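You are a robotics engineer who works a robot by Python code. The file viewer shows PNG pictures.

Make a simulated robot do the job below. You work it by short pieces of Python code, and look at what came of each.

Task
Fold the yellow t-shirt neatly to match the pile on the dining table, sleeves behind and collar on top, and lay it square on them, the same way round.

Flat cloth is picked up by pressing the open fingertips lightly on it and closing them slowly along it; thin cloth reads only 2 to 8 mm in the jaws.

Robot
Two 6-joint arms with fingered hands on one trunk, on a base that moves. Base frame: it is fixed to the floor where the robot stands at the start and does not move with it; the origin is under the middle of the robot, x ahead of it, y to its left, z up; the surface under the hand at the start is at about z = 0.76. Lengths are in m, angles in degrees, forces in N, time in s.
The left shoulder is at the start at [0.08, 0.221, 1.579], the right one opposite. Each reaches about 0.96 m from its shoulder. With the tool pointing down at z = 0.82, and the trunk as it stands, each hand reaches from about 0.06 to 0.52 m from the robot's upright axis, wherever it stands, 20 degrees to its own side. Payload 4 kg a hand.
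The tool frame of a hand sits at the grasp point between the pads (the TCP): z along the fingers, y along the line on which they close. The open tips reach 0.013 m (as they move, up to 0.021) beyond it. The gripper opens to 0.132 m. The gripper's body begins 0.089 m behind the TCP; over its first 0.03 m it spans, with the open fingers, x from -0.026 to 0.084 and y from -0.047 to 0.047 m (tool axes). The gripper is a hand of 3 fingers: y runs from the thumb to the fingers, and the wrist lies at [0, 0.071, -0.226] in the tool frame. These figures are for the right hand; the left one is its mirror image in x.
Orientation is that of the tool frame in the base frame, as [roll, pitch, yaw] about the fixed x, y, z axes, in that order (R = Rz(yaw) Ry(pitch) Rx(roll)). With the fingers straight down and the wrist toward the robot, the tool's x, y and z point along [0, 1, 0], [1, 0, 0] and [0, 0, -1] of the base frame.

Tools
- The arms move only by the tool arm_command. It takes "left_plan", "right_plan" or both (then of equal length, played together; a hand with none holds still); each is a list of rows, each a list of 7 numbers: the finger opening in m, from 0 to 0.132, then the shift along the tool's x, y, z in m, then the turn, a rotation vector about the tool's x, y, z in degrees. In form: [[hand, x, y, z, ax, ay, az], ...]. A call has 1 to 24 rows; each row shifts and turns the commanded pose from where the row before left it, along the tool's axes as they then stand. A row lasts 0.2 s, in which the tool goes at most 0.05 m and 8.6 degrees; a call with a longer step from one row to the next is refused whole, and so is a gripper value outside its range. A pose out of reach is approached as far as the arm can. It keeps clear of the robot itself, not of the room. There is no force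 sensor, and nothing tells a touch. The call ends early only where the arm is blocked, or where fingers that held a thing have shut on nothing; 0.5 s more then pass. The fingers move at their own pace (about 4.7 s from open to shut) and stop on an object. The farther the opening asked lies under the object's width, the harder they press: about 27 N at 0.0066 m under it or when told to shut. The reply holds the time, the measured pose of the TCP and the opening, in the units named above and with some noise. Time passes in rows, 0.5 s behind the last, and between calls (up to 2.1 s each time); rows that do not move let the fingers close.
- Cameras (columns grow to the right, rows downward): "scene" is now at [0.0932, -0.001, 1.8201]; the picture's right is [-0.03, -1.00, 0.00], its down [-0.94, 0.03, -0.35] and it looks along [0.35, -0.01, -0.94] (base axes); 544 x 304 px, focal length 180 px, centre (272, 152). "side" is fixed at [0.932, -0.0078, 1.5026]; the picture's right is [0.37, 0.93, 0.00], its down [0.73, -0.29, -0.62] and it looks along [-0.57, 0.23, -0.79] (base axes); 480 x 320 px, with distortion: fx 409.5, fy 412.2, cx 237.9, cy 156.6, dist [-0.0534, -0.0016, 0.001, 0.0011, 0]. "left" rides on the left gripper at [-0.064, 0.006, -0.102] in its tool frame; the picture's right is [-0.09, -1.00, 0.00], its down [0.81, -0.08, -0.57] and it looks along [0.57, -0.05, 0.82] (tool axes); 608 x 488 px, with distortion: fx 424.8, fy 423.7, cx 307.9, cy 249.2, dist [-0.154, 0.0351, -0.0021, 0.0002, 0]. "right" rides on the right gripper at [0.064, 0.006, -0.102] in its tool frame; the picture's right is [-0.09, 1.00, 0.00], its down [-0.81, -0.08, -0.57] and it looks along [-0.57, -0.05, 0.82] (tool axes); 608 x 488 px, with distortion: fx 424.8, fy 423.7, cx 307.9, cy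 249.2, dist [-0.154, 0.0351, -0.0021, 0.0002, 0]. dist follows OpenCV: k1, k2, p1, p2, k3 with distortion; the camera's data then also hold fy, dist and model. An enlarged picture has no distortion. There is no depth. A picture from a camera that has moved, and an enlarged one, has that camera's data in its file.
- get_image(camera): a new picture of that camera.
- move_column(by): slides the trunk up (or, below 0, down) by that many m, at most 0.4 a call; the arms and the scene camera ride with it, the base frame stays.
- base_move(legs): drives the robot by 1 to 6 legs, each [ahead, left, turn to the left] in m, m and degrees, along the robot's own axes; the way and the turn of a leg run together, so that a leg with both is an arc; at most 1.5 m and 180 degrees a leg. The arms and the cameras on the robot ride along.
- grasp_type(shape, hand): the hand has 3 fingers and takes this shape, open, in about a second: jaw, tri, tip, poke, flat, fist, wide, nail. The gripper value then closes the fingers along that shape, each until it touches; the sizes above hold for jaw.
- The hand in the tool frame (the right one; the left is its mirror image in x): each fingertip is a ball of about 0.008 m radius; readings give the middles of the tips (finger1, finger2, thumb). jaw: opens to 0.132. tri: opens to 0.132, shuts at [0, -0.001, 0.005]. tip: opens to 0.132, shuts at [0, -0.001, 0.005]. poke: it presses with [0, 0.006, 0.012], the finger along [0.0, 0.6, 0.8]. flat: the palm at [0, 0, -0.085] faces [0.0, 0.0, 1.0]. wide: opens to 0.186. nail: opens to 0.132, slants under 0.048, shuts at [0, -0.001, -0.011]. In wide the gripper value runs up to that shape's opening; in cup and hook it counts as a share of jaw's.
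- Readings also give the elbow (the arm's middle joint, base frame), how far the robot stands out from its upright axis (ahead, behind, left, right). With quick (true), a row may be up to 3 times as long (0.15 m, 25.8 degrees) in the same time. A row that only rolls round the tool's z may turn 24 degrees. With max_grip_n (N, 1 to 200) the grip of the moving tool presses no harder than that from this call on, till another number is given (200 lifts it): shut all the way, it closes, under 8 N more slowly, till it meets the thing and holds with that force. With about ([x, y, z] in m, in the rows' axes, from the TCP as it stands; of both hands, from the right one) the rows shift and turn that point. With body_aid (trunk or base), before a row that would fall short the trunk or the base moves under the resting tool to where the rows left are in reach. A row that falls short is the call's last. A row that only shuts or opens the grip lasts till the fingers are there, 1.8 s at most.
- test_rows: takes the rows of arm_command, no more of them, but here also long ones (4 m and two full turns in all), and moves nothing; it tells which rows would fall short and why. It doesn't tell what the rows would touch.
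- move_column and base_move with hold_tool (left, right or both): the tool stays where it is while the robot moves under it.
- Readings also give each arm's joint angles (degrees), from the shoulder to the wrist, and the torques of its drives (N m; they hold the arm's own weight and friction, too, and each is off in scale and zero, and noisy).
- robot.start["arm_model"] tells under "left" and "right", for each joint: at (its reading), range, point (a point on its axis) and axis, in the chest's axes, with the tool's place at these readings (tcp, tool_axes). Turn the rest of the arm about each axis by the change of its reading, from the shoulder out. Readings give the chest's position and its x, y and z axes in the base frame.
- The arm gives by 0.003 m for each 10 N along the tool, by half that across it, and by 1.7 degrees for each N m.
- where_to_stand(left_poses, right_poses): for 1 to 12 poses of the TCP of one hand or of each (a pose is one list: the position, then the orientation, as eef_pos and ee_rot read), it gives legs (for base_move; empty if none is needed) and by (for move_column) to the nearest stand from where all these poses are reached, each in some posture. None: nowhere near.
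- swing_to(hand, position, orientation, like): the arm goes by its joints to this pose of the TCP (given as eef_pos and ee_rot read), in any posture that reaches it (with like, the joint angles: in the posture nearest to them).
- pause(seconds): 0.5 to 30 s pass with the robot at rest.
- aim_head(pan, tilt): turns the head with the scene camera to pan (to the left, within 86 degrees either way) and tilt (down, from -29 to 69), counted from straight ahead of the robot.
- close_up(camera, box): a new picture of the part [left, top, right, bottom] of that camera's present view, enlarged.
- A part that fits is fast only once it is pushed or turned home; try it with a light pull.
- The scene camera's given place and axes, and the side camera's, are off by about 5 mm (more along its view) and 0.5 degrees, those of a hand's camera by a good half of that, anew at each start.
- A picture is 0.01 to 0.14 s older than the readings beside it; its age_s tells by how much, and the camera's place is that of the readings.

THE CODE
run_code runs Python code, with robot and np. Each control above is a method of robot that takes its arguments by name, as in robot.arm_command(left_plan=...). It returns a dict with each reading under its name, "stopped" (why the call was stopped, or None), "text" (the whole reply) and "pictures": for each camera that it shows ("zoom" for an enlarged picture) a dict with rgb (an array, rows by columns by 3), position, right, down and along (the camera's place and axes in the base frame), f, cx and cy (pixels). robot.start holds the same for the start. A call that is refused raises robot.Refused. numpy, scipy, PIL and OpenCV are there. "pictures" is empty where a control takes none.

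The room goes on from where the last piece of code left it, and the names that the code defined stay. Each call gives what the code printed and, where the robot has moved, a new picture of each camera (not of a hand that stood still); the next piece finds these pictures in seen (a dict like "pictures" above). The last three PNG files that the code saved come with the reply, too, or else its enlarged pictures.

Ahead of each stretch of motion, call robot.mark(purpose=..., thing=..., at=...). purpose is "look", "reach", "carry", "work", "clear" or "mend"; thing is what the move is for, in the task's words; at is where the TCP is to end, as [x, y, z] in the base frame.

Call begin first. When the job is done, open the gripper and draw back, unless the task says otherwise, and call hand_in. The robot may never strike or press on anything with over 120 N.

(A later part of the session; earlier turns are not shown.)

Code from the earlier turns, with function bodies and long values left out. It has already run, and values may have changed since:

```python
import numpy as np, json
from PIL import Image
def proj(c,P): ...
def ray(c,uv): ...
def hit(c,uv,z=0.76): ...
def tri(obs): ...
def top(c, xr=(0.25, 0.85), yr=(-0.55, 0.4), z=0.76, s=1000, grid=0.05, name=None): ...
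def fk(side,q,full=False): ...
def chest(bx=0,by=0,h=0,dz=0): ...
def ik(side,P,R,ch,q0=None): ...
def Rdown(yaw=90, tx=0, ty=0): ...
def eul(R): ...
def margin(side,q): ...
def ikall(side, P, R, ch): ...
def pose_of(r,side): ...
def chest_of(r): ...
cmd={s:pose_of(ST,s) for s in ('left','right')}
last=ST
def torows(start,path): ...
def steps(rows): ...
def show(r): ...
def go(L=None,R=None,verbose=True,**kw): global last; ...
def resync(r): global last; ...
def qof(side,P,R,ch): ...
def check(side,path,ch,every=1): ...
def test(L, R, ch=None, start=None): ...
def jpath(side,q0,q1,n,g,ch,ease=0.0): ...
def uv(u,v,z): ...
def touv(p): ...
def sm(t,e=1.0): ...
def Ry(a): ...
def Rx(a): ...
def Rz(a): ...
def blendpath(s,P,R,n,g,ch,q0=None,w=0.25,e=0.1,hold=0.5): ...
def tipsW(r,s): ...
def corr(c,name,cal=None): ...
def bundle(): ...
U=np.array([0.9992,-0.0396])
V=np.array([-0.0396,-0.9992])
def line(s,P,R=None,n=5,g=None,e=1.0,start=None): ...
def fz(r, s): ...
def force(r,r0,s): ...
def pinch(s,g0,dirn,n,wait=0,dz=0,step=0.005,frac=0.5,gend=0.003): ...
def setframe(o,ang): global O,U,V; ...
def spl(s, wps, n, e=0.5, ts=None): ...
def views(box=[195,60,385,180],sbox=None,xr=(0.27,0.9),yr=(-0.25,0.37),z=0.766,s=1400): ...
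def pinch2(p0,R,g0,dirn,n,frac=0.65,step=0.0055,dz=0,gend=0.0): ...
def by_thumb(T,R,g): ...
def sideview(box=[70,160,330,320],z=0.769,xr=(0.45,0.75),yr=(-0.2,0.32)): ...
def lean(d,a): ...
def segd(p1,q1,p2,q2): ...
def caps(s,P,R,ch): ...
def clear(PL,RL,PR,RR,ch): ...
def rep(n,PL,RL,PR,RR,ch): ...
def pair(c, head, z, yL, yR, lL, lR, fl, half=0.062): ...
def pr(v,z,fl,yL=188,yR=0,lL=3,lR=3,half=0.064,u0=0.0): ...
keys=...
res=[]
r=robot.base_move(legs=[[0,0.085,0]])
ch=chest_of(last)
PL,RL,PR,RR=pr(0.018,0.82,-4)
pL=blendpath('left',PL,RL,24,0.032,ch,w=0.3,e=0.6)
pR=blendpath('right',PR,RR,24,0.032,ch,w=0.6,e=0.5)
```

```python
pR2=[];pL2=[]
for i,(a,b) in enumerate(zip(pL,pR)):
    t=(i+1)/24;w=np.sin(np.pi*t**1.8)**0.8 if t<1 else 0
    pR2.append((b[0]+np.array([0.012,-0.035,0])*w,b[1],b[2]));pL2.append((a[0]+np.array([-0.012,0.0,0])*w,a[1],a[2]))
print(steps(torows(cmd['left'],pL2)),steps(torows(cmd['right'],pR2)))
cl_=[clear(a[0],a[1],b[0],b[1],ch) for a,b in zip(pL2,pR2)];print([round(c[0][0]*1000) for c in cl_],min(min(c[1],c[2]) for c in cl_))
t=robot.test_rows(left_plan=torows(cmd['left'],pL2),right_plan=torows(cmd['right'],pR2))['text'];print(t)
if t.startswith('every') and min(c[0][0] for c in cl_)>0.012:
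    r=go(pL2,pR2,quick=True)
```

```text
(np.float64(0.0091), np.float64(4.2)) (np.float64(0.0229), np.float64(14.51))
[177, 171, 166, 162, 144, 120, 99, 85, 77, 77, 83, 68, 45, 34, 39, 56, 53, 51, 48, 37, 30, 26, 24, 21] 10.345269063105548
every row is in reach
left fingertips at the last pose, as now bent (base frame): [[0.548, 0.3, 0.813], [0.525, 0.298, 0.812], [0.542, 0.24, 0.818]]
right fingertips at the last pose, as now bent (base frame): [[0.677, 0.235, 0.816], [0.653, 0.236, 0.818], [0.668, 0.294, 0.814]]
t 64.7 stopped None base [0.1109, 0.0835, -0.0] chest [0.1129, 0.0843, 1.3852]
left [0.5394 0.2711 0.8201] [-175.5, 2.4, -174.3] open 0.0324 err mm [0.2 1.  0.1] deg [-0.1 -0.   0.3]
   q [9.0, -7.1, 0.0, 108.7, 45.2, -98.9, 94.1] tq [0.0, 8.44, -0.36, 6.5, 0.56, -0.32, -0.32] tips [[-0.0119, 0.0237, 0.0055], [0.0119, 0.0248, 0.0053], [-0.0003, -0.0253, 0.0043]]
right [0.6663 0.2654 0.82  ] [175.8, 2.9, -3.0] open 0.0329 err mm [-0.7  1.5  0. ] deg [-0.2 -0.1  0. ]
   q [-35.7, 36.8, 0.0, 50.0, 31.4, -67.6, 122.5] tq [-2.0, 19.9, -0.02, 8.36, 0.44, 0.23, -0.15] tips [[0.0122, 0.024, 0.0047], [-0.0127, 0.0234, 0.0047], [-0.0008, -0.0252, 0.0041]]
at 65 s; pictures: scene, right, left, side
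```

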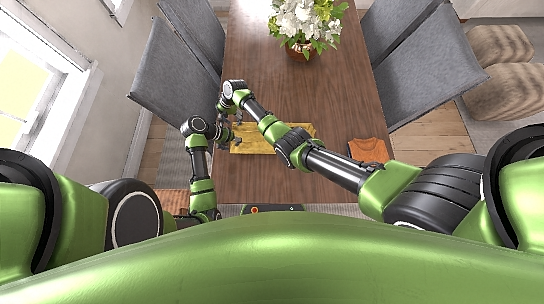

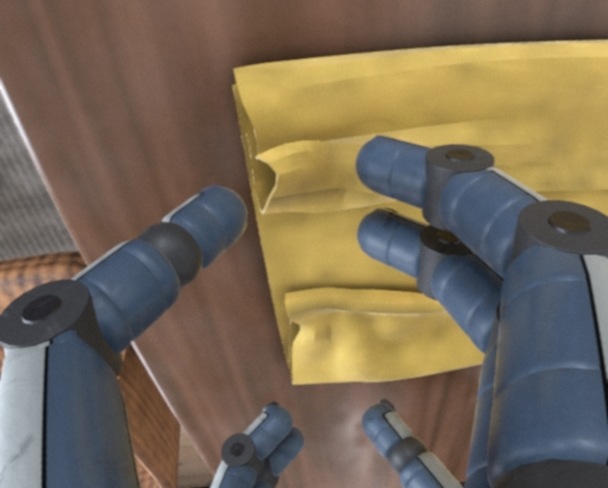

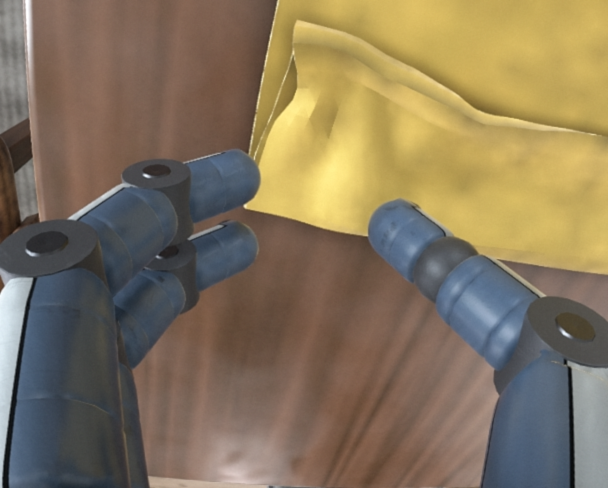

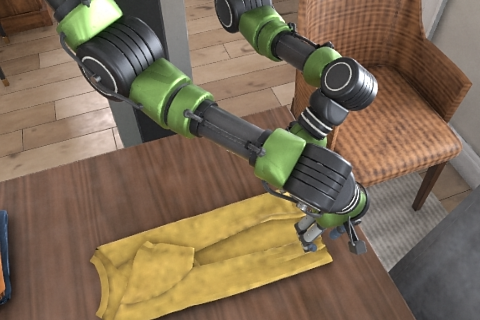

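```python
cL=corr(seen['left'],'left');cR=corr(seen['right'],'right')
for n,c,p,z in [('L hem near',cL,(245,208),.768),('L hem',cL,(262,90),.766),('L hem',cL,(277,2),.766),('L flap',cL,(296,21),.774),('R far',cR,(234,70),.772),('R far b',cR,(233,86),.766),('R hem',cR,(262,240),.766),('R near',cR,(292,384),.768)]:
    h=hit(c,p,z);print(n,h,touv(h))
PL,RL,PR,RR=pr(0.018,0.777,-4)
for P,R in ((PL,RL),(PR,RR)):
    for t in ([.012,.024,.005],[-.012,.024,.005],[0,-.025,.004]):
        p=P+R@np.array(t);print(touv(p),round(p[2]-0.008,4))
```

```text
L hem near [0.5151 0.2894 0.768 ] [-0.089 -0.   ]
L hem [0.5629 0.2888 0.766 ] [-0.0412 -0.0018]
L hem [0.593 0.288 0.766] [-0.0111 -0.0025]
L flap [0.5886 0.2812 0.774 ] [-0.0152  0.0045]
R far [0.6966 0.2832 0.772 ] [ 0.0926 -0.0027]
R far b [0.6896 0.2856 0.766 ] [ 0.0855 -0.0048]
R hem [0.6189 0.289  0.766 ] [ 0.0147 -0.0048]
R near [0.5062 0.2936 0.768 ] [-0.0981 -0.0038]
[-0.0789 -0.0036] 0.7617
[-0.0552 -0.0071] 0.7627
[-0.0603  0.043 ] 0.7669
[0.0757 0.0423] 0.7651
[0.0518 0.0422] 0.7663
[ 0.0638 -0.0067] 0.7633
at 65 s; pictures: none, as the robot has not moved
```

```python
PL,RL,_,_=pr(0.0185,0.7757,-4);_,_,PR,RR=pr(0.021,0.7762,-4,u0=0.002)
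up=np.array([0,0,0.012])
pL=spl('left',[(PL+up,RL,0.032),(PL,RL,0.032)],7,e=0.6,ts=[0.55,1]);pR=spl('right',[(PR+up,RR,0.032),(PR,RR,0.032)],7,e=0.6,ts=[0.55,1])
pL+=[pL[-1]]+pinch2(PL,RL,0.032,-RL[:,1],8,frac=0.5,dz=-0.001);pR+=[pR[-1]]+pinch2(PR,RR,0.032,RR[:,1],8,frac=0.5,dz=-0.001)
robot.mark(purpose='reach',thing='yellow t-shirt, pinch the hem corners',at=list(pR[-1][0]))
R5=last
r=go(pL,pR)
for s in ('left','right'): print(s,force(r,R5,s))
def tipzoom(box=[220,110,420,300]):
    Ya=robot.close_up(camera='left',box=box)['pictures']['zoom'];Yb=robot.close_up(camera='right',box=box)['pictures']['zoom']
    g=np.clip((Yb['rgb']/255.)**0.7*255,0,255).astype(np.uint8)
    Image.fromarray(np.hstack([Ya['rgb'],g])).save('t.png')
tipzoom()
```

```text
t 68.4 stopped None base [0.1109, 0.0835, -0.0] chest [0.112, 0.0844, 1.3853]
left [0.5407 0.2554 0.7758] [-175.5, 2.4, -174.3] open 0.0108 err mm [0.1 1.7 1.1] deg [-0.1 -0.   0.3]
   q [6.3, -7.3, 0.0, 101.5, 44.5, -91.7, 90.8] tq [-0.5, 7.01, 0.23, 4.26, 0.54, -0.28, -0.19] tips [[-0.0117, 0.0089, 0.0035], [0.0117, 0.0093, 0.0043], [-0.0003, -0.0056, -0.0006]]
right [0.6674 0.2464 0.7758] [175.8, 2.8, -3.0] open 0.0101 err mm [-0.7  1.6  0.6] deg [-0.2 -0.2  0. ]
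   q [-34.1, 37.1, 0.0, 41.9, 33.8, -61.9, 116.3] tq [-1.44, 17.67, 0.16, 6.27, 0.01, 0.08, -0.15] tips [[0.0117, 0.008, 0.003], [-0.0116, 0.0081, 0.0031], [0.0005, -0.0034, -0.0009]]
left [-0.5  2.1  5.6]
right [-0.1  1.2  3.8]
at 68 s; pictures: scene, right, left, side, t.png
```

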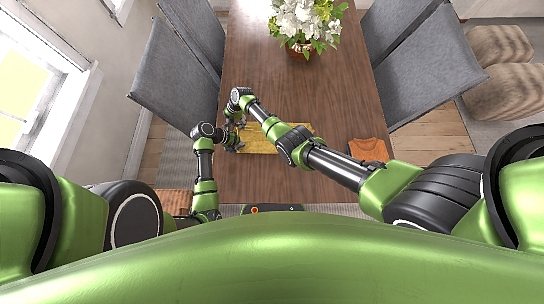

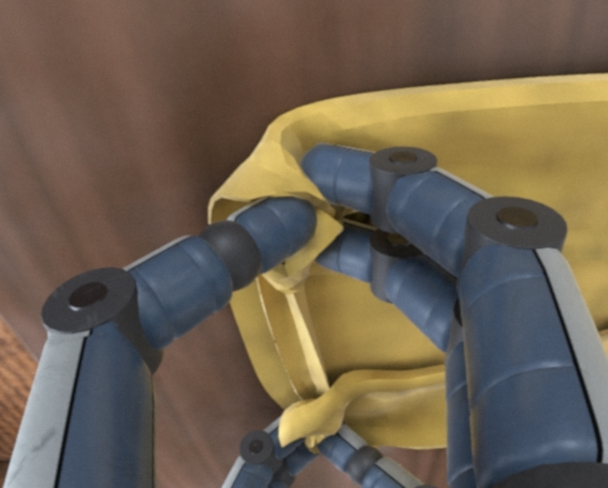

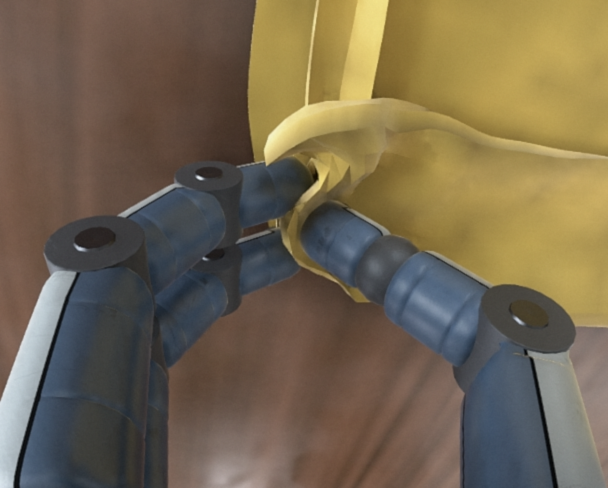

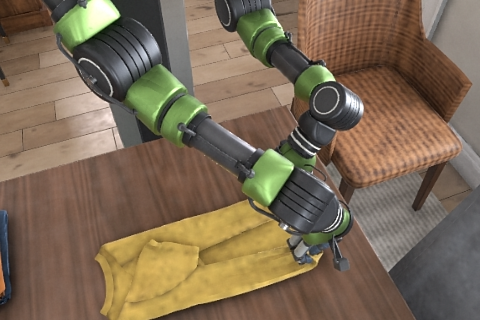

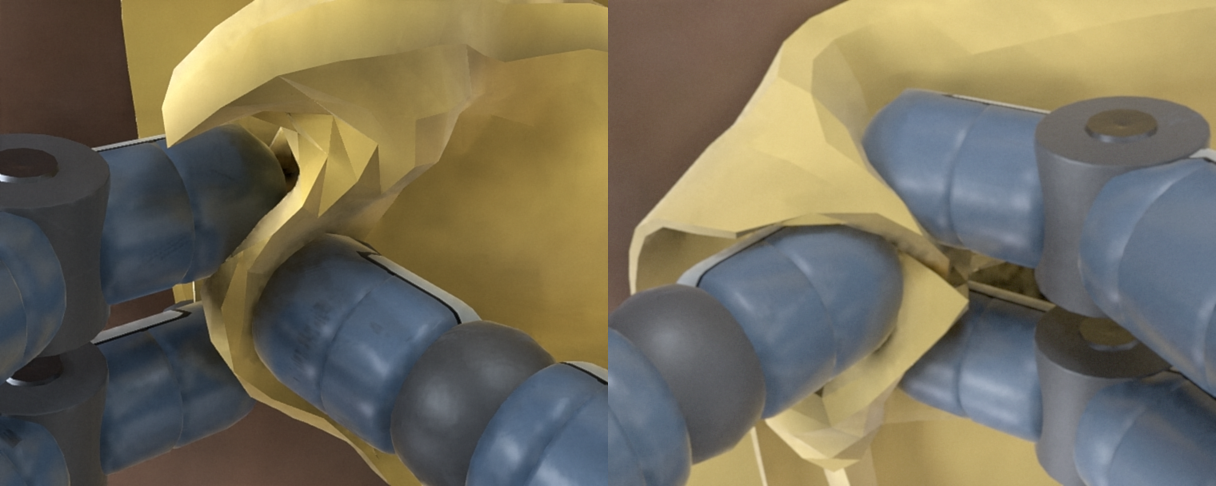

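```python
Ys=robot.close_up(camera='side',box=[70,160,330,320])['pictures']['zoom']
top(corr(Ys,'side'),xr=(0.45,0.75),yr=(-0.2,0.32),z=0.768,s=2000,grid=0.025,name='b.png');
ch=chest_of(last)
def pr2(v,z,fL,fR,lL=3,lR=3,uL=-0.062,uR=0.065,dv=0.008):
    PL=uv(uL,v-dv/2,z);PR=uv(uR,v+dv/2,z)
    return PL,lean(V,fL)@lean(-U,lL)@Rdown(-2.8+188),PR,lean(V,fR)@lean(U,lR)@Rdown(-2.8)
print(touv(cmd['left'][0]),touv(cmd['right'][0]))
for fL,fR,lL,lR in [(40,40,3,3),(30,40,3,3),(20,40,3,3),(20,30,3,3),(25,35,0,3),(30,35,-3,6),(30,30,0,3),(25,25,0,3),(35,45,0,6)]:
    rep(str((fL,fR,lL,lR)),*pr2(0.372,0.80,fL,fR,lL,lR),ch)
```

```text
[-0.0618  0.0343] [0.066 0.037]
(40, 40, 3, 3) clr  -32 wrist-elb    mL   23 mR   10 [-57  31  55  -6 -82 149] [  19   20   57   76 -105   76]
(30, 40, 3, 3) clr    2 wrist-elb    mL   26 mR   10 [-54  25  67   0 -80 146] [  19   20   57   76 -105   76]
(20, 40, 3, 3) clr   34 cam-palm     mL   29 mR   10 [-51  19  77   8 -76 143] [  19   20   57   76 -105   76]
(20, 30, 3, 3) clr   25 cam-palm     mL   29 mR   13 [-51  19  77   8 -76 143] [  16   17   67   68 -102   82]
(25, 35, 0, 3) clr   20 cam-palm     mL   27 mR   12 [-52  23  70   6 -79 145] [  17   19   62   72 -103   79]
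(30, 35, -3, 6) clr    3 wrist-elb    mL   25 mR   10 [-52  28  63   4 -82 147] [  17   21   59   72 -105   80]
(30, 30, 0, 3) clr   -0 wrist-elb    mL   25 mR   13 [-53  26  65   2 -81 147] [  16   17   67   68 -102   82]
(25, 25, 0, 3) clr   10 wrist-elb    mL   27 mR   14 [-52  23  70   6 -79 145] [  14   16   71   64 -101   85]
(35, 45, 0, 6) clr  -15 wrist-elb    mL   24 mR    7 [-55  29  59  -1 -82 148] [  19   25   46   78 -108   73]
at 68 s; pictures: b.png
```

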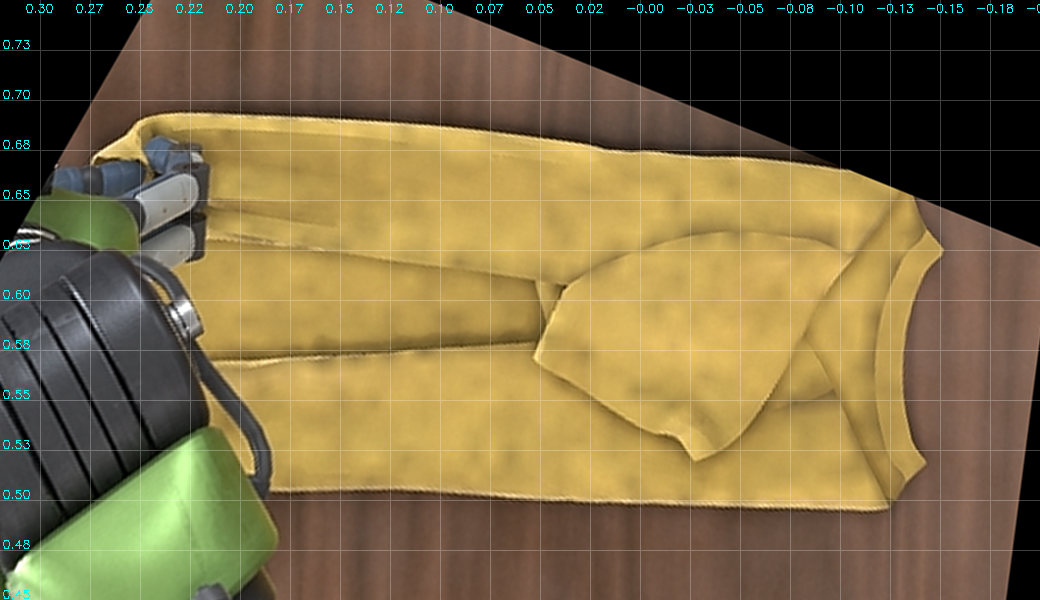

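```python
def pairpath(keys,n,e=0.5,ts=None,g=0):
    W=[k if len(k)==4 and np.ndim(k[0])==1 else pr2(*k) for k in keys]
    return spl('left',[(w[0],w[1],g) for w in W],n,e,ts),spl('right',[(w[2],w[3],g) for w in W],n,e,ts)
def safe(pL,pR,ch=None,minc=0.008,dotest=True):
    ch=chest_of(last) if ch is None else ch
    c=[clear(a[0],a[1],b[0],b[1],ch) for a,b in zip(pL,pR)]
    k=int(np.argmin([x[0][0] for x in c]))
    print('min clr',round(c[k][0][0]*1000),c[k][0][1],k,'margins',round(min(x[1] for x in c),1),round(min(x[2] for x in c),1),steps(torows(cmd['left'],pL)),steps(torows(cmd['right'],pR)))
    t='every'
    if dotest:
        t=robot.test_rows(left_plan=torows(cmd['left'],pL),right_plan=torows(cmd['right'],pR))['text'];print(t.split('\n')[0] if t.startswith('every') else t)
    return t.startswith('every') and c[k][0][0]>minc
pL,pR=pairpath([(0.062,0.83,6,8,3,3,-0.062,0.066,0.003),(0.125,0.895,15,20,3,3,-0.062,0.066,0.003),(0.205,0.925,20,28,3,3,-0.062,0.066,0.003)],14)
if safe(pL,pR):
    robot.mark(purpose='work',thing='yellow t-shirt, fold the hem up to the collar',at=list(pR[-1][0]))
    r=go(pL,pR)
```

```text
min clr 21 cam-palm 0 margins 10.7 23.8 (np.float64(0.0261), np.float64(2.47)) (np.float64(0.0261), np.float64(3.2))
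every row is in reach
t 71.9 stopped None base [0.1109, 0.0835, -0.0] chest [0.113, 0.0827, 1.3853]
left [0.5328 0.0851 0.9247] [160.8, 5.3, -176.3] open 0.0096 err mm [ 0.7  0.3 -0.3] deg [-0.3  0.2 -0. ]
   q [-35.5, 6.4, 0.0, 114.6, 13.1, -103.3, 133.2] tq [-0.58, 11.55, -0.27, 5.75, 0.21, -0.17, -0.29] tips [[-0.0122, 0.0079, 0.0034], [0.0119, 0.0083, 0.0034], [-0.0002, -0.0037, -0.0015]]
right [0.659  0.076  0.9244] [-152.0, 2.6, -1.4] open 0.0084 err mm [-0.8  0.5 -0.6] deg [-0. -0. -0.]
   q [-5.4, 14.9, 0.0, 91.3, 67.3, -90.7, 109.9] tq [-2.15, 13.97, 0.04, 8.08, 0.82, 0.22, -0.07] tips [[0.0122, 0.0084, 0.0043], [-0.0129, 0.0071, 0.0027], [0.0005, -0.0034, -0.0009]]
at 72 s; pictures: scene, right, left, side
```

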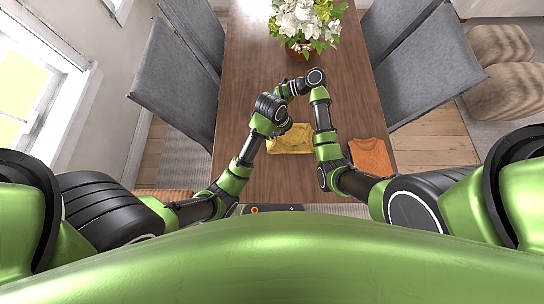

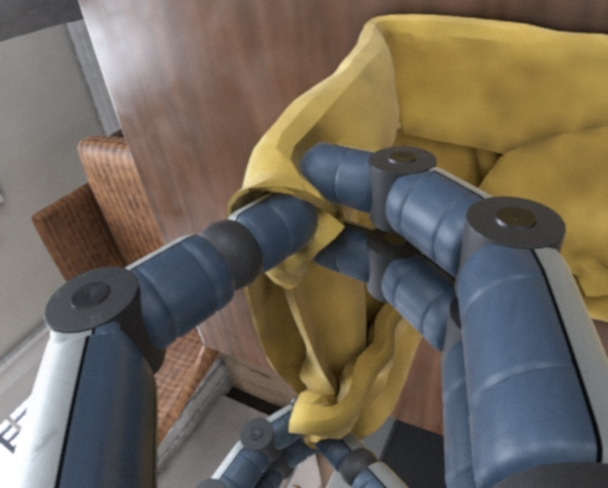

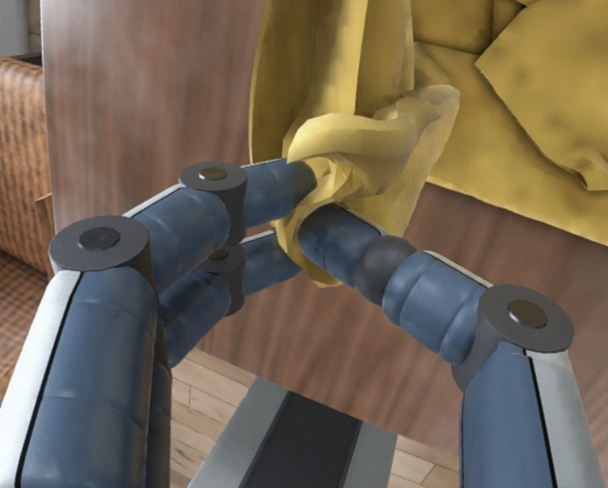

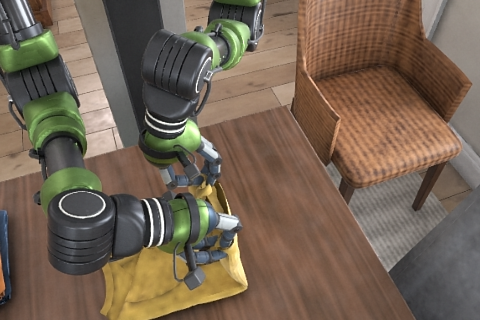

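```python
Y=robot.close_up(camera='scene',box=[245,95,335,165])['pictures']['zoom']
Ys=robot.close_up(camera='side',box=[90,160,290,320])['pictures']['zoom']
Ya=robot.close_up(camera='left',box=[220,0,520,300])['pictures']['zoom']
Image.fromarray(Y['rgb']).resize((1088,608),Image.BICUBIC).save('a.png')
Image.fromarray(Ys['rgb']).resize((960,640),Image.BICUBIC).save('b.png')
Image.fromarray(Ya['rgb']).save('c.png')
```

```text
at 72 s; pictures: a.png, b.png, c.png
```

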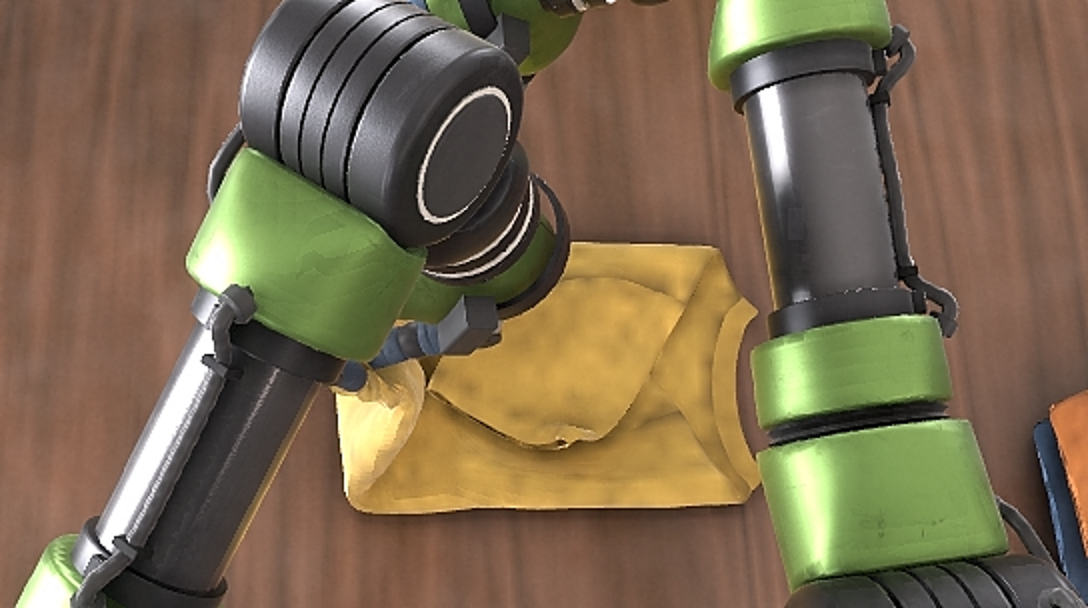

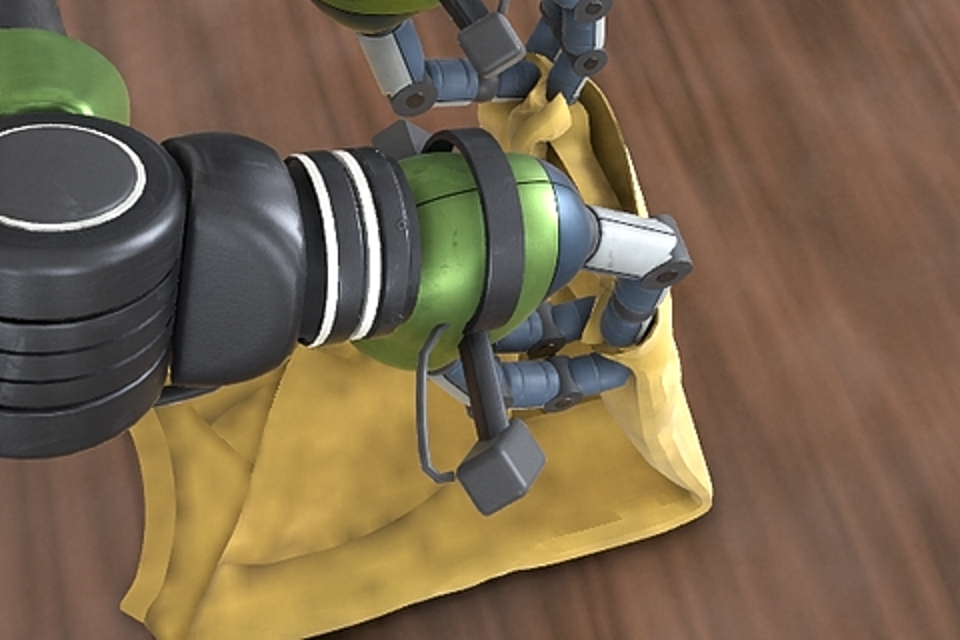

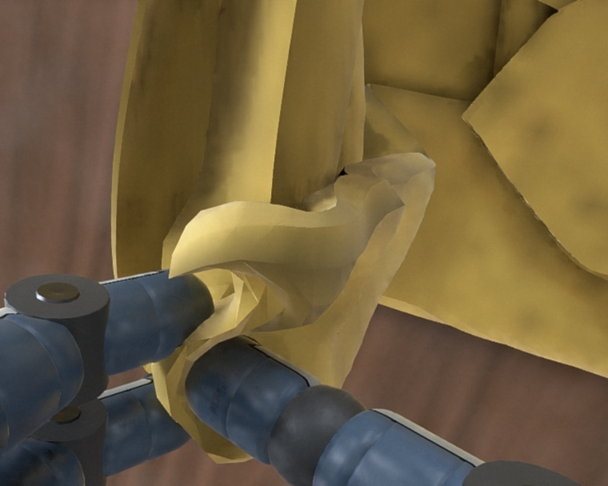

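```python
pL,pR=pairpath([(0.285,0.895,20,32,3,3,-0.062,0.066,0.003),(0.338,0.845,20,35,3,3,-0.062,0.066,0.003),(0.358,0.806,20,35,3,3,-0.062,0.066,0.003)],14,ts=[0.4,0.75,1])
if safe(pL,pR):
    robot.mark(purpose='work',thing='yellow t-shirt, fold the hem up to the collar',at=list(pR[-1][0]))
    r=go(pL,pR)
    Y=views(box=[255,105,335,165],xr=(0.45,0.75),yr=(-0.22,0.15),z=0.772,s=2500)
    Ys=sideview(box=[70,180,280,320],z=0.772,yr=(-0.22,0.15))
```

```text
min clr 24 cam-palm 0 margins 11.4 12.8 (np.float64(0.0195), np.float64(0.0)) (np.float64(0.0195), np.float64(0.85))
every row is in reach
t 75.6 stopped None base [0.1109, 0.0835, -0.0] chest [0.113, 0.0815, 1.3853]
left [ 0.5248 -0.0682  0.8059] [160.7, 5.7, -176.4] open 0.0094 err mm [ 0.1 -0.2 -0.1] deg [-0.2 -0.2 -0.1]
   q [-50.9, 17.2, 0.0, 79.8, 7.6, -76.9, 143.0] tq [0.2, 15.75, -0.59, 6.26, 0.24, -0.14, -0.32] tips [[-0.0122, 0.0079, 0.0034], [0.0119, 0.0083, 0.0034], [-0.0002, -0.0037, -0.0015]]
right [ 0.6514 -0.0775  0.8055] [-145.1, 2.5, -1.1] open 0.0084 err mm [-1.  -0.2 -0.5] deg [-0.1  0.  -0. ]
   q [15.4, 16.9, 0.0, 64.8, 72.6, -102.0, 80.5] tq [-2.59, 14.09, 0.11, 7.29, 0.85, -0.12, -0.14] tips [[0.0122, 0.0084, 0.0043], [-0.0129, 0.0071, 0.0027], [0.0005, -0.0034, -0.0009]]
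at 77 s; pictures: scene, right, left, side, a.png, c.png, b.png
```

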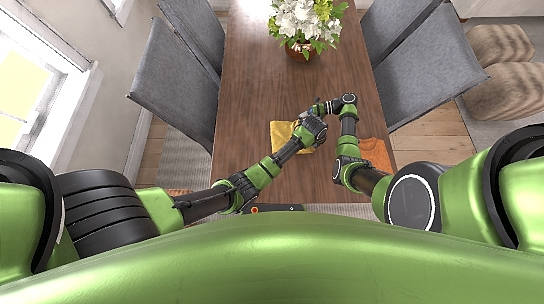

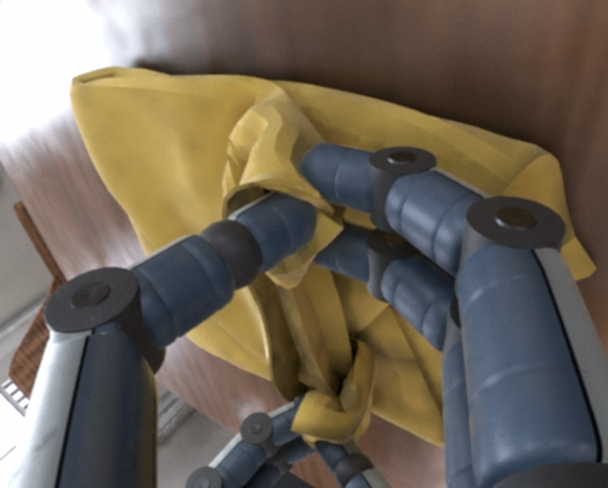

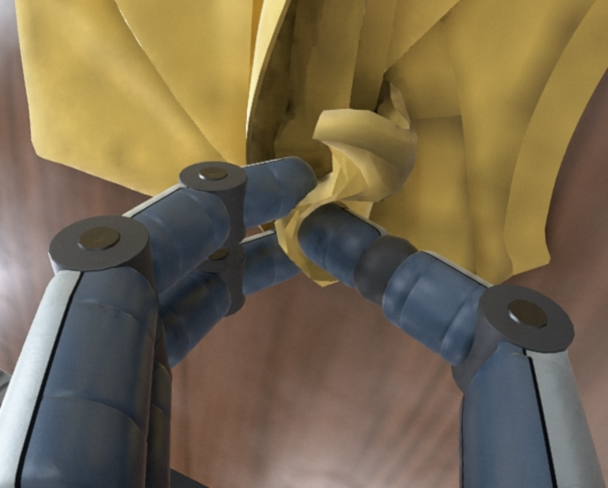

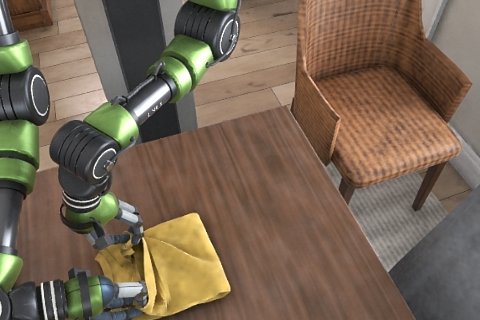

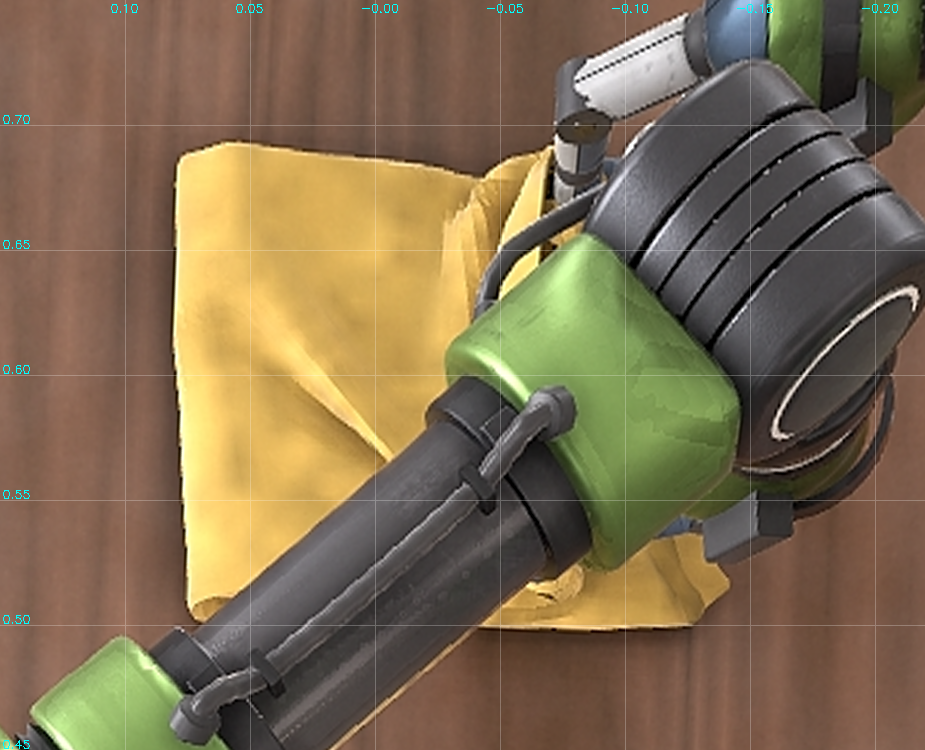

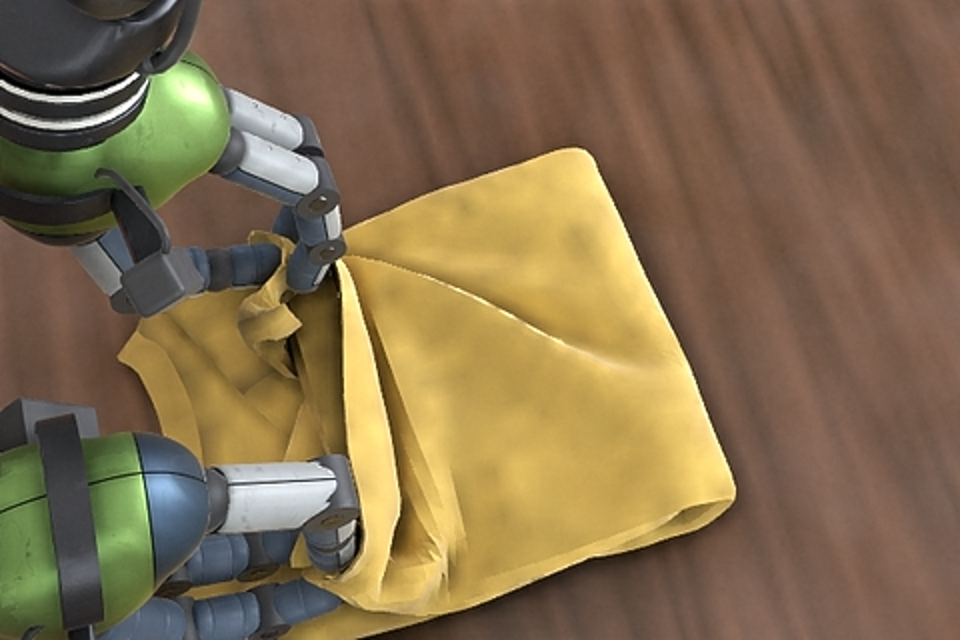

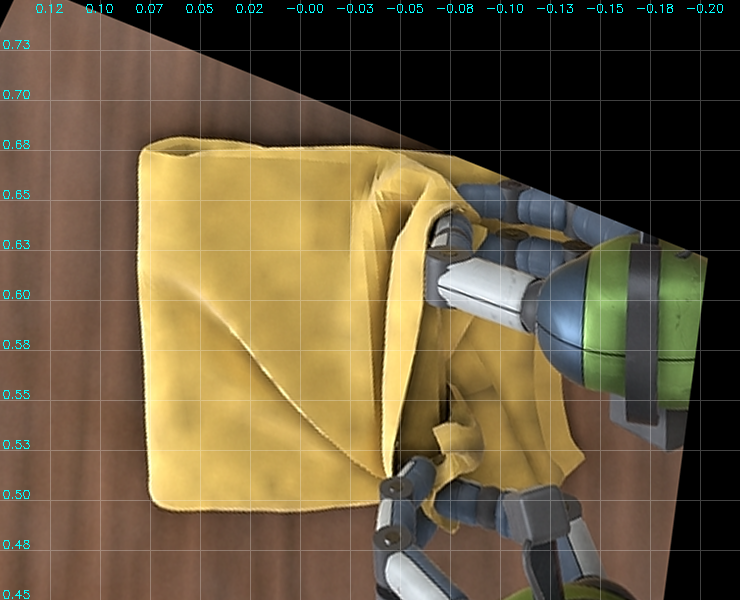

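```python
pL,pR=pairpath([(0.383,0.806,18,35,3,3,-0.063,0.067,0.011)],6,e=1)
if safe(pL,pR):
    robot.mark(purpose='work',thing='yellow t-shirt, draw the hem up to the shoulders',at=list(pR[-1][0]))
    r=go(pL,pR)
    Ys=sideview(box=[70,180,280,320],z=0.772,yr=(-0.22,0.15))
```

```text
min clr 28 cam-palm 0 margins 28.4 10.1 (np.float64(0.0051), np.float64(0.48)) (np.float64(0.007), np.float64(0.0))
every row is in reach
t 82.7 stopped None base [0.1109, 0.0835, -0.0] chest [0.1131, 0.0813, 1.3853]
left [ 0.5232 -0.089   0.806 ] [162.4, 5.3, -176.2] open 0.0091 err mm [ 0.6 -0.   0. ] deg [ 0.1  0.  -0.1]
   q [-52.0, 18.8, 0.0, 77.6, 8.5, -74.8, 143.9] tq [0.05, 16.9, -0.22, 5.86, 0.15, -0.09, -0.24] tips [[-0.0115, 0.0083, 0.0038], [0.0119, 0.0083, 0.0034], [-0.0002, -0.0037, -0.0015]]
right [ 0.6511 -0.1059  0.8054] [-145.1, 2.5, -1.1] open 0.0072 err mm [-0.8  0.4 -0.6] deg [-0.1  0.  -0. ]
   q [18.6, 18.4, 0.0, 62.8, 71.7, -104.8, 78.9] tq [-2.19, 13.57, -0.06, 7.7, 1.02, -0.26, -0.05] tips [[0.0122, 0.0084, 0.0043], [-0.0113, 0.0066, 0.0042], [-0.001, -0.0037, -0.0002]]
at 83 s; pictures: scene, right, left, side, c.png, b.png
```

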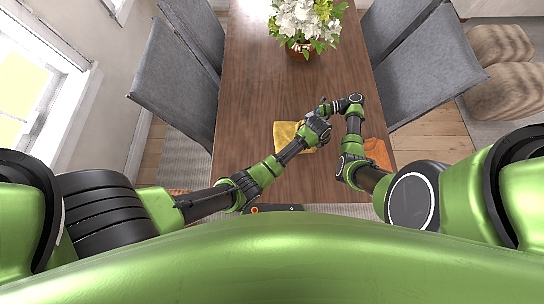

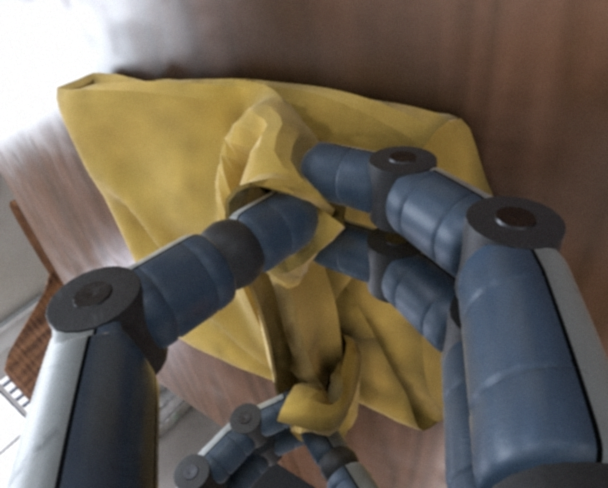

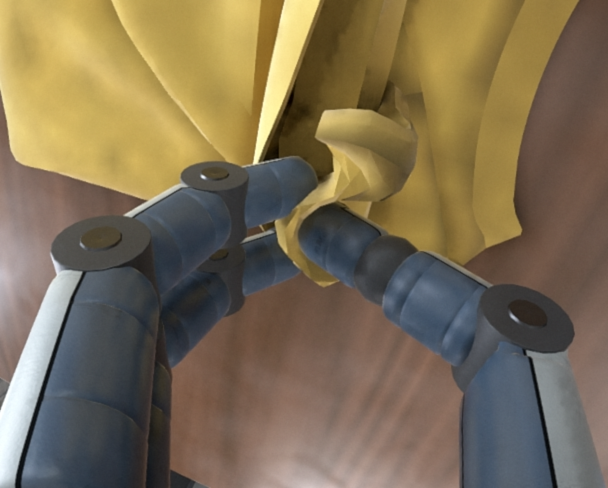

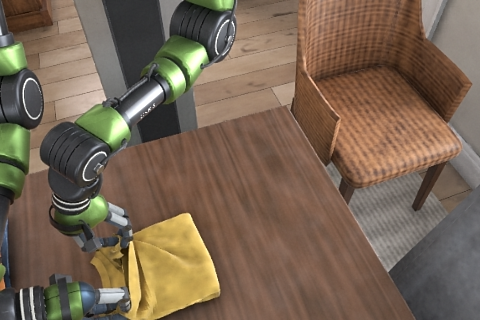

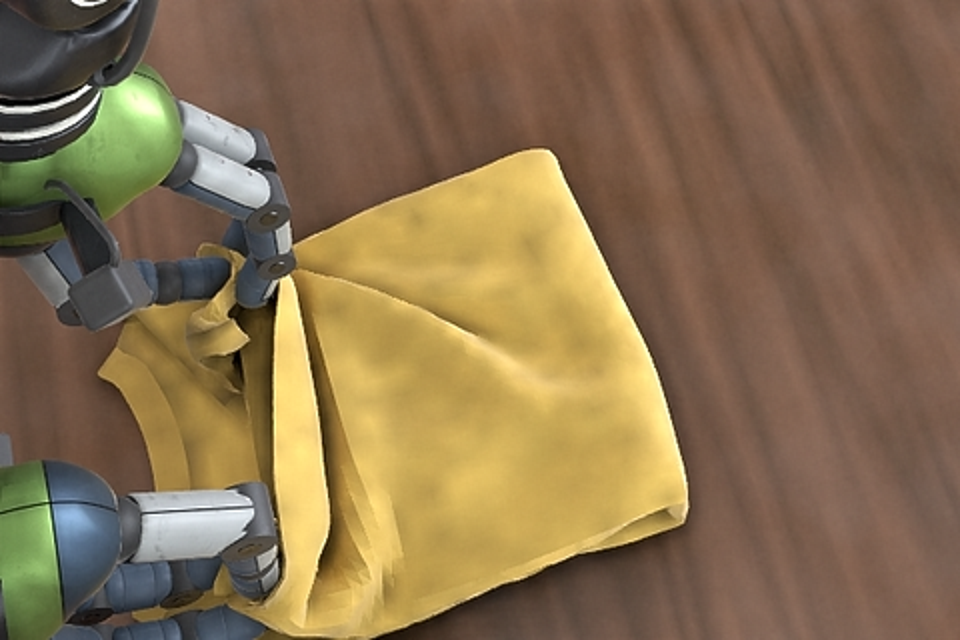

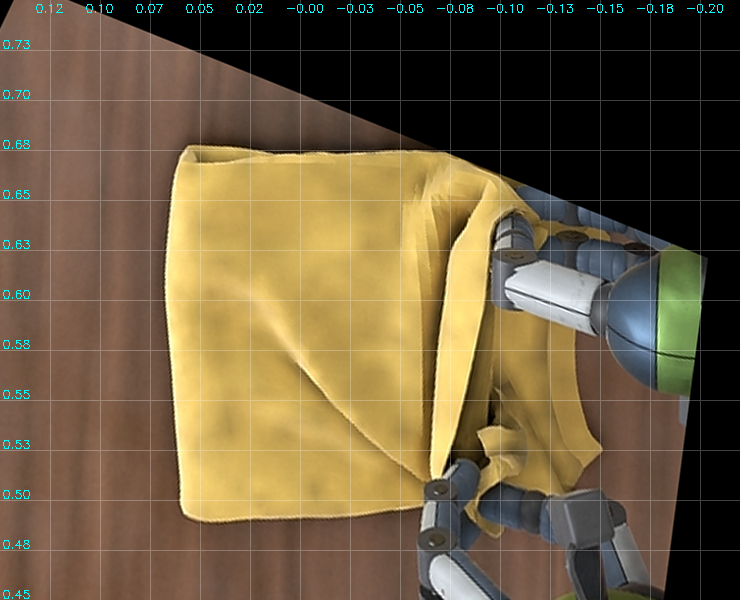

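```python
def by_fing(T,R,g): return (np.array(T)-R@np.array([0,(g/2+0.008),0.005]),R,g)
TL0=cmd['left'][0]+cmd['left'][1]@np.array([0,0.009,0.004]);TR0=cmd['right'][0]+cmd['right'][1]@np.array([0,-0.006,0.0])
print(touv(TL0),TL0[2],touv(TR0),TR0[2])
pL=[];pR=[];n=16
for i in range(1,n+1):
    t=min(1,i/8);g=0.012+(0.040-0.012)*min(1,(i-1)/6);m=sm(max(0,(i-4)/(n-4)),0.6)
    _,RL,_,RR=pr2(0.38,0.8,18-20*sm(t,0.5),35-33*sm(t,0.5))
    pL.append(by_fing(np.r_[TL0[:2]+V*0.045*m,TL0[2]+(0.792-TL0[2])*sm(t)],RL,g))
    pR.append(by_thumb(np.r_[TR0[:2]+V*0.040*m,TR0[2]+(0.792-TR0[2])*sm(t)],RR,g))
if safe(pL,pR):
    robot.mark(purpose='work',thing='yellow t-shirt, let go of the hem and brush it flat',at=list(pR[-1][0]))
    r=go(pL,pR)
    Ys=sideview(box=[70,180,280,320],z=0.772,yr=(-0.22,0.15))
```

```text
[-0.064   0.3678] 0.8048927290707014 [0.067  0.3836] 0.8094414586181063
min clr 20 hand-fore 15 margins 28.7 10.1 (np.float64(0.0059), np.float64(3.09)) (np.float64(0.0092), np.float64(5.09))
every row is in reach
t 90.7 stopped None base [0.1109, 0.0835, -0.0] chest [0.113, 0.0815, 1.3853]
left [ 0.5223 -0.1516  0.798 ] [-177.8, 2.7, -174.7] open 0.0391 err mm [ 0.1  0.2 -0.2] deg [0.2 0.  0. ]
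   q [-50.4, 17.0, 0.0, 76.7, 24.4, -58.2, 138.2] tq [-1.0, 16.51, -0.15, 7.11, 0.23, -0.04, -0.18] tips [[-0.0114, 0.0278, 0.0052], [0.0117, 0.0279, 0.0052], [-0.0001, -0.0287, 0.0044]]
right [ 0.6488 -0.1682  0.7943] [-178.0, 2.9, -2.7] open 0.0396 err mm [-0.3  1.3 -0.7] deg [-0.  -0.1 -0. ]
   q [13.3, 14.8, 0.0, 79.2, 41.7, -102.0, 86.7] tq [-1.97, 13.86, 0.15, 7.53, 0.58, -0.11, -0.08] tips [[0.0114, 0.0283, 0.0042], [-0.0117, 0.0283, 0.0044], [0.0006, -0.0296, 0.0038]]
at 91 s; pictures: scene, right, left, side, c.png, b.png
```

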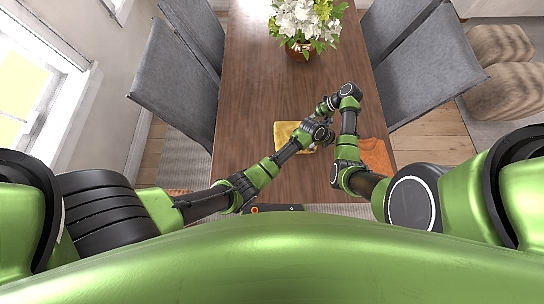

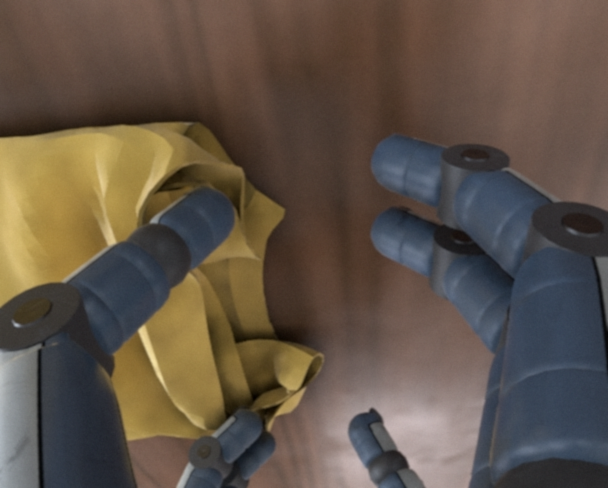

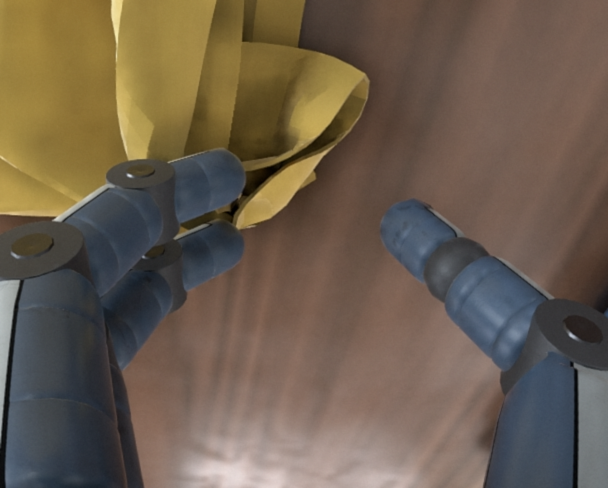

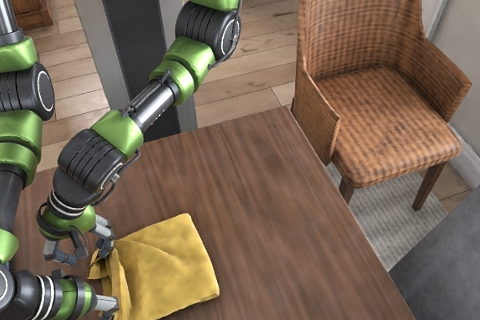

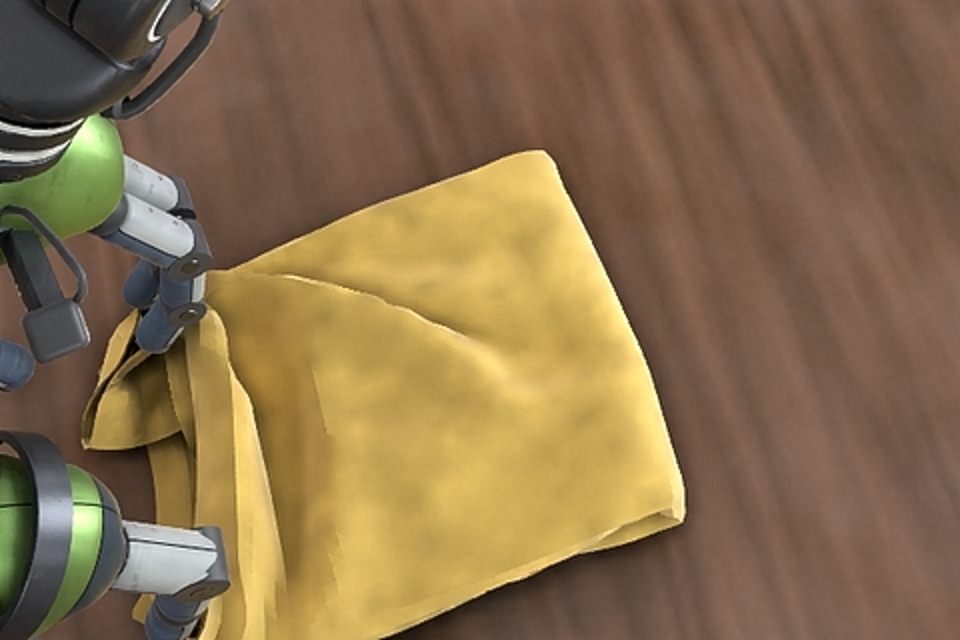

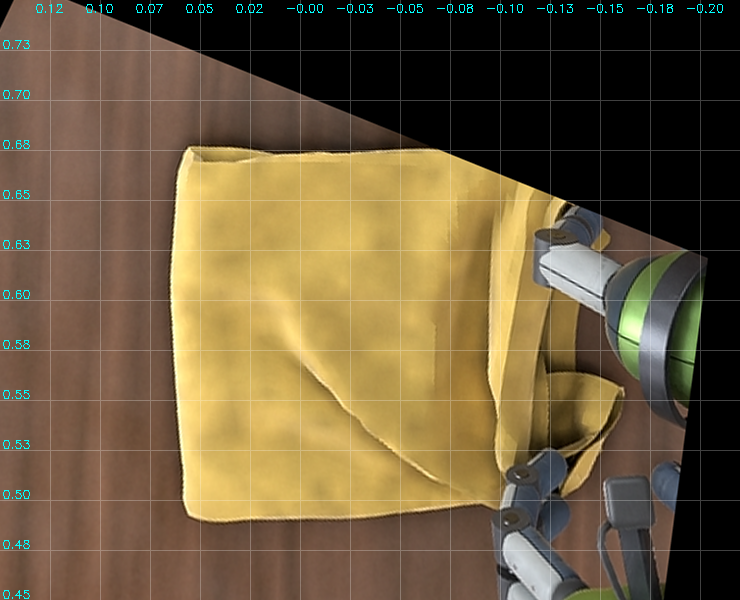

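```python
pL,pR=pairpath([(0.43,0.835,-2,0,3,3,-0.064,0.066,0.008),(0.33,0.85,-8,-8,3,3,-0.067,0.060,0.003),(0.238,0.83,-15,-15,3,3,-0.07,0.056,0.0)],16,ts=[0.25,0.6,1],g=0.045)
if safe(pL,pR):
    robot.mark(purpose='reach',thing='yellow t-shirt, the folded edge of the packet',at=list(pR[-1][0]))
    r=go(pL,pR)
    Y=views(box=[255,105,335,165],xr=(0.45,0.75),yr=(-0.22,0.15),z=0.772,s=2500)
    Ys=sideview(box=[70,180,280,320],z=0.772,yr=(-0.22,0.15))
```

```text
min clr 9 hand-fore 4 margins 31.8 8.8 (np.float64(0.0266), np.float64(1.34)) (np.float64(0.0277), np.float64(1.78))
every row is in reach
t 95.1 stopped None base [0.1109, 0.0835, -0.0] chest [0.1127, 0.0833, 1.3853]
left [0.5227 0.0513 0.8295] [-164.8, 0.9, -174.2] open 0.0442 err mm [ 0.2  0.6 -0.5] deg [ 0.1 -0.1  0.1]
   q [-21.9, -6.3, 0.0, 106.2, 49.0, -73.4, 114.0] tq [0.3, 8.67, 0.32, 6.56, 0.55, -0.06, -0.27] tips [[-0.0128, 0.0297, 0.0057], [0.0123, 0.03, 0.0046], [-0.0002, -0.0311, 0.0038]]
right [0.6479 0.0454 0.8293] [164.9, 2.8, -3.6] open 0.0442 err mm [-0.4  0.9 -0.7] deg [-0.1 -0.1 -0. ]
   q [-20.2, 18.4, 0.0, 82.1, 23.8, -92.1, 117.1] tq [-1.61, 15.32, 0.09, 7.89, 0.36, 0.13, -0.12] tips [[0.0122, 0.03, 0.0045], [-0.0117, 0.0298, 0.0048], [-0.0004, -0.0312, 0.0043]]
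at 95 s; pictures: scene, right, left, side, a.png, c.png, b.png
```

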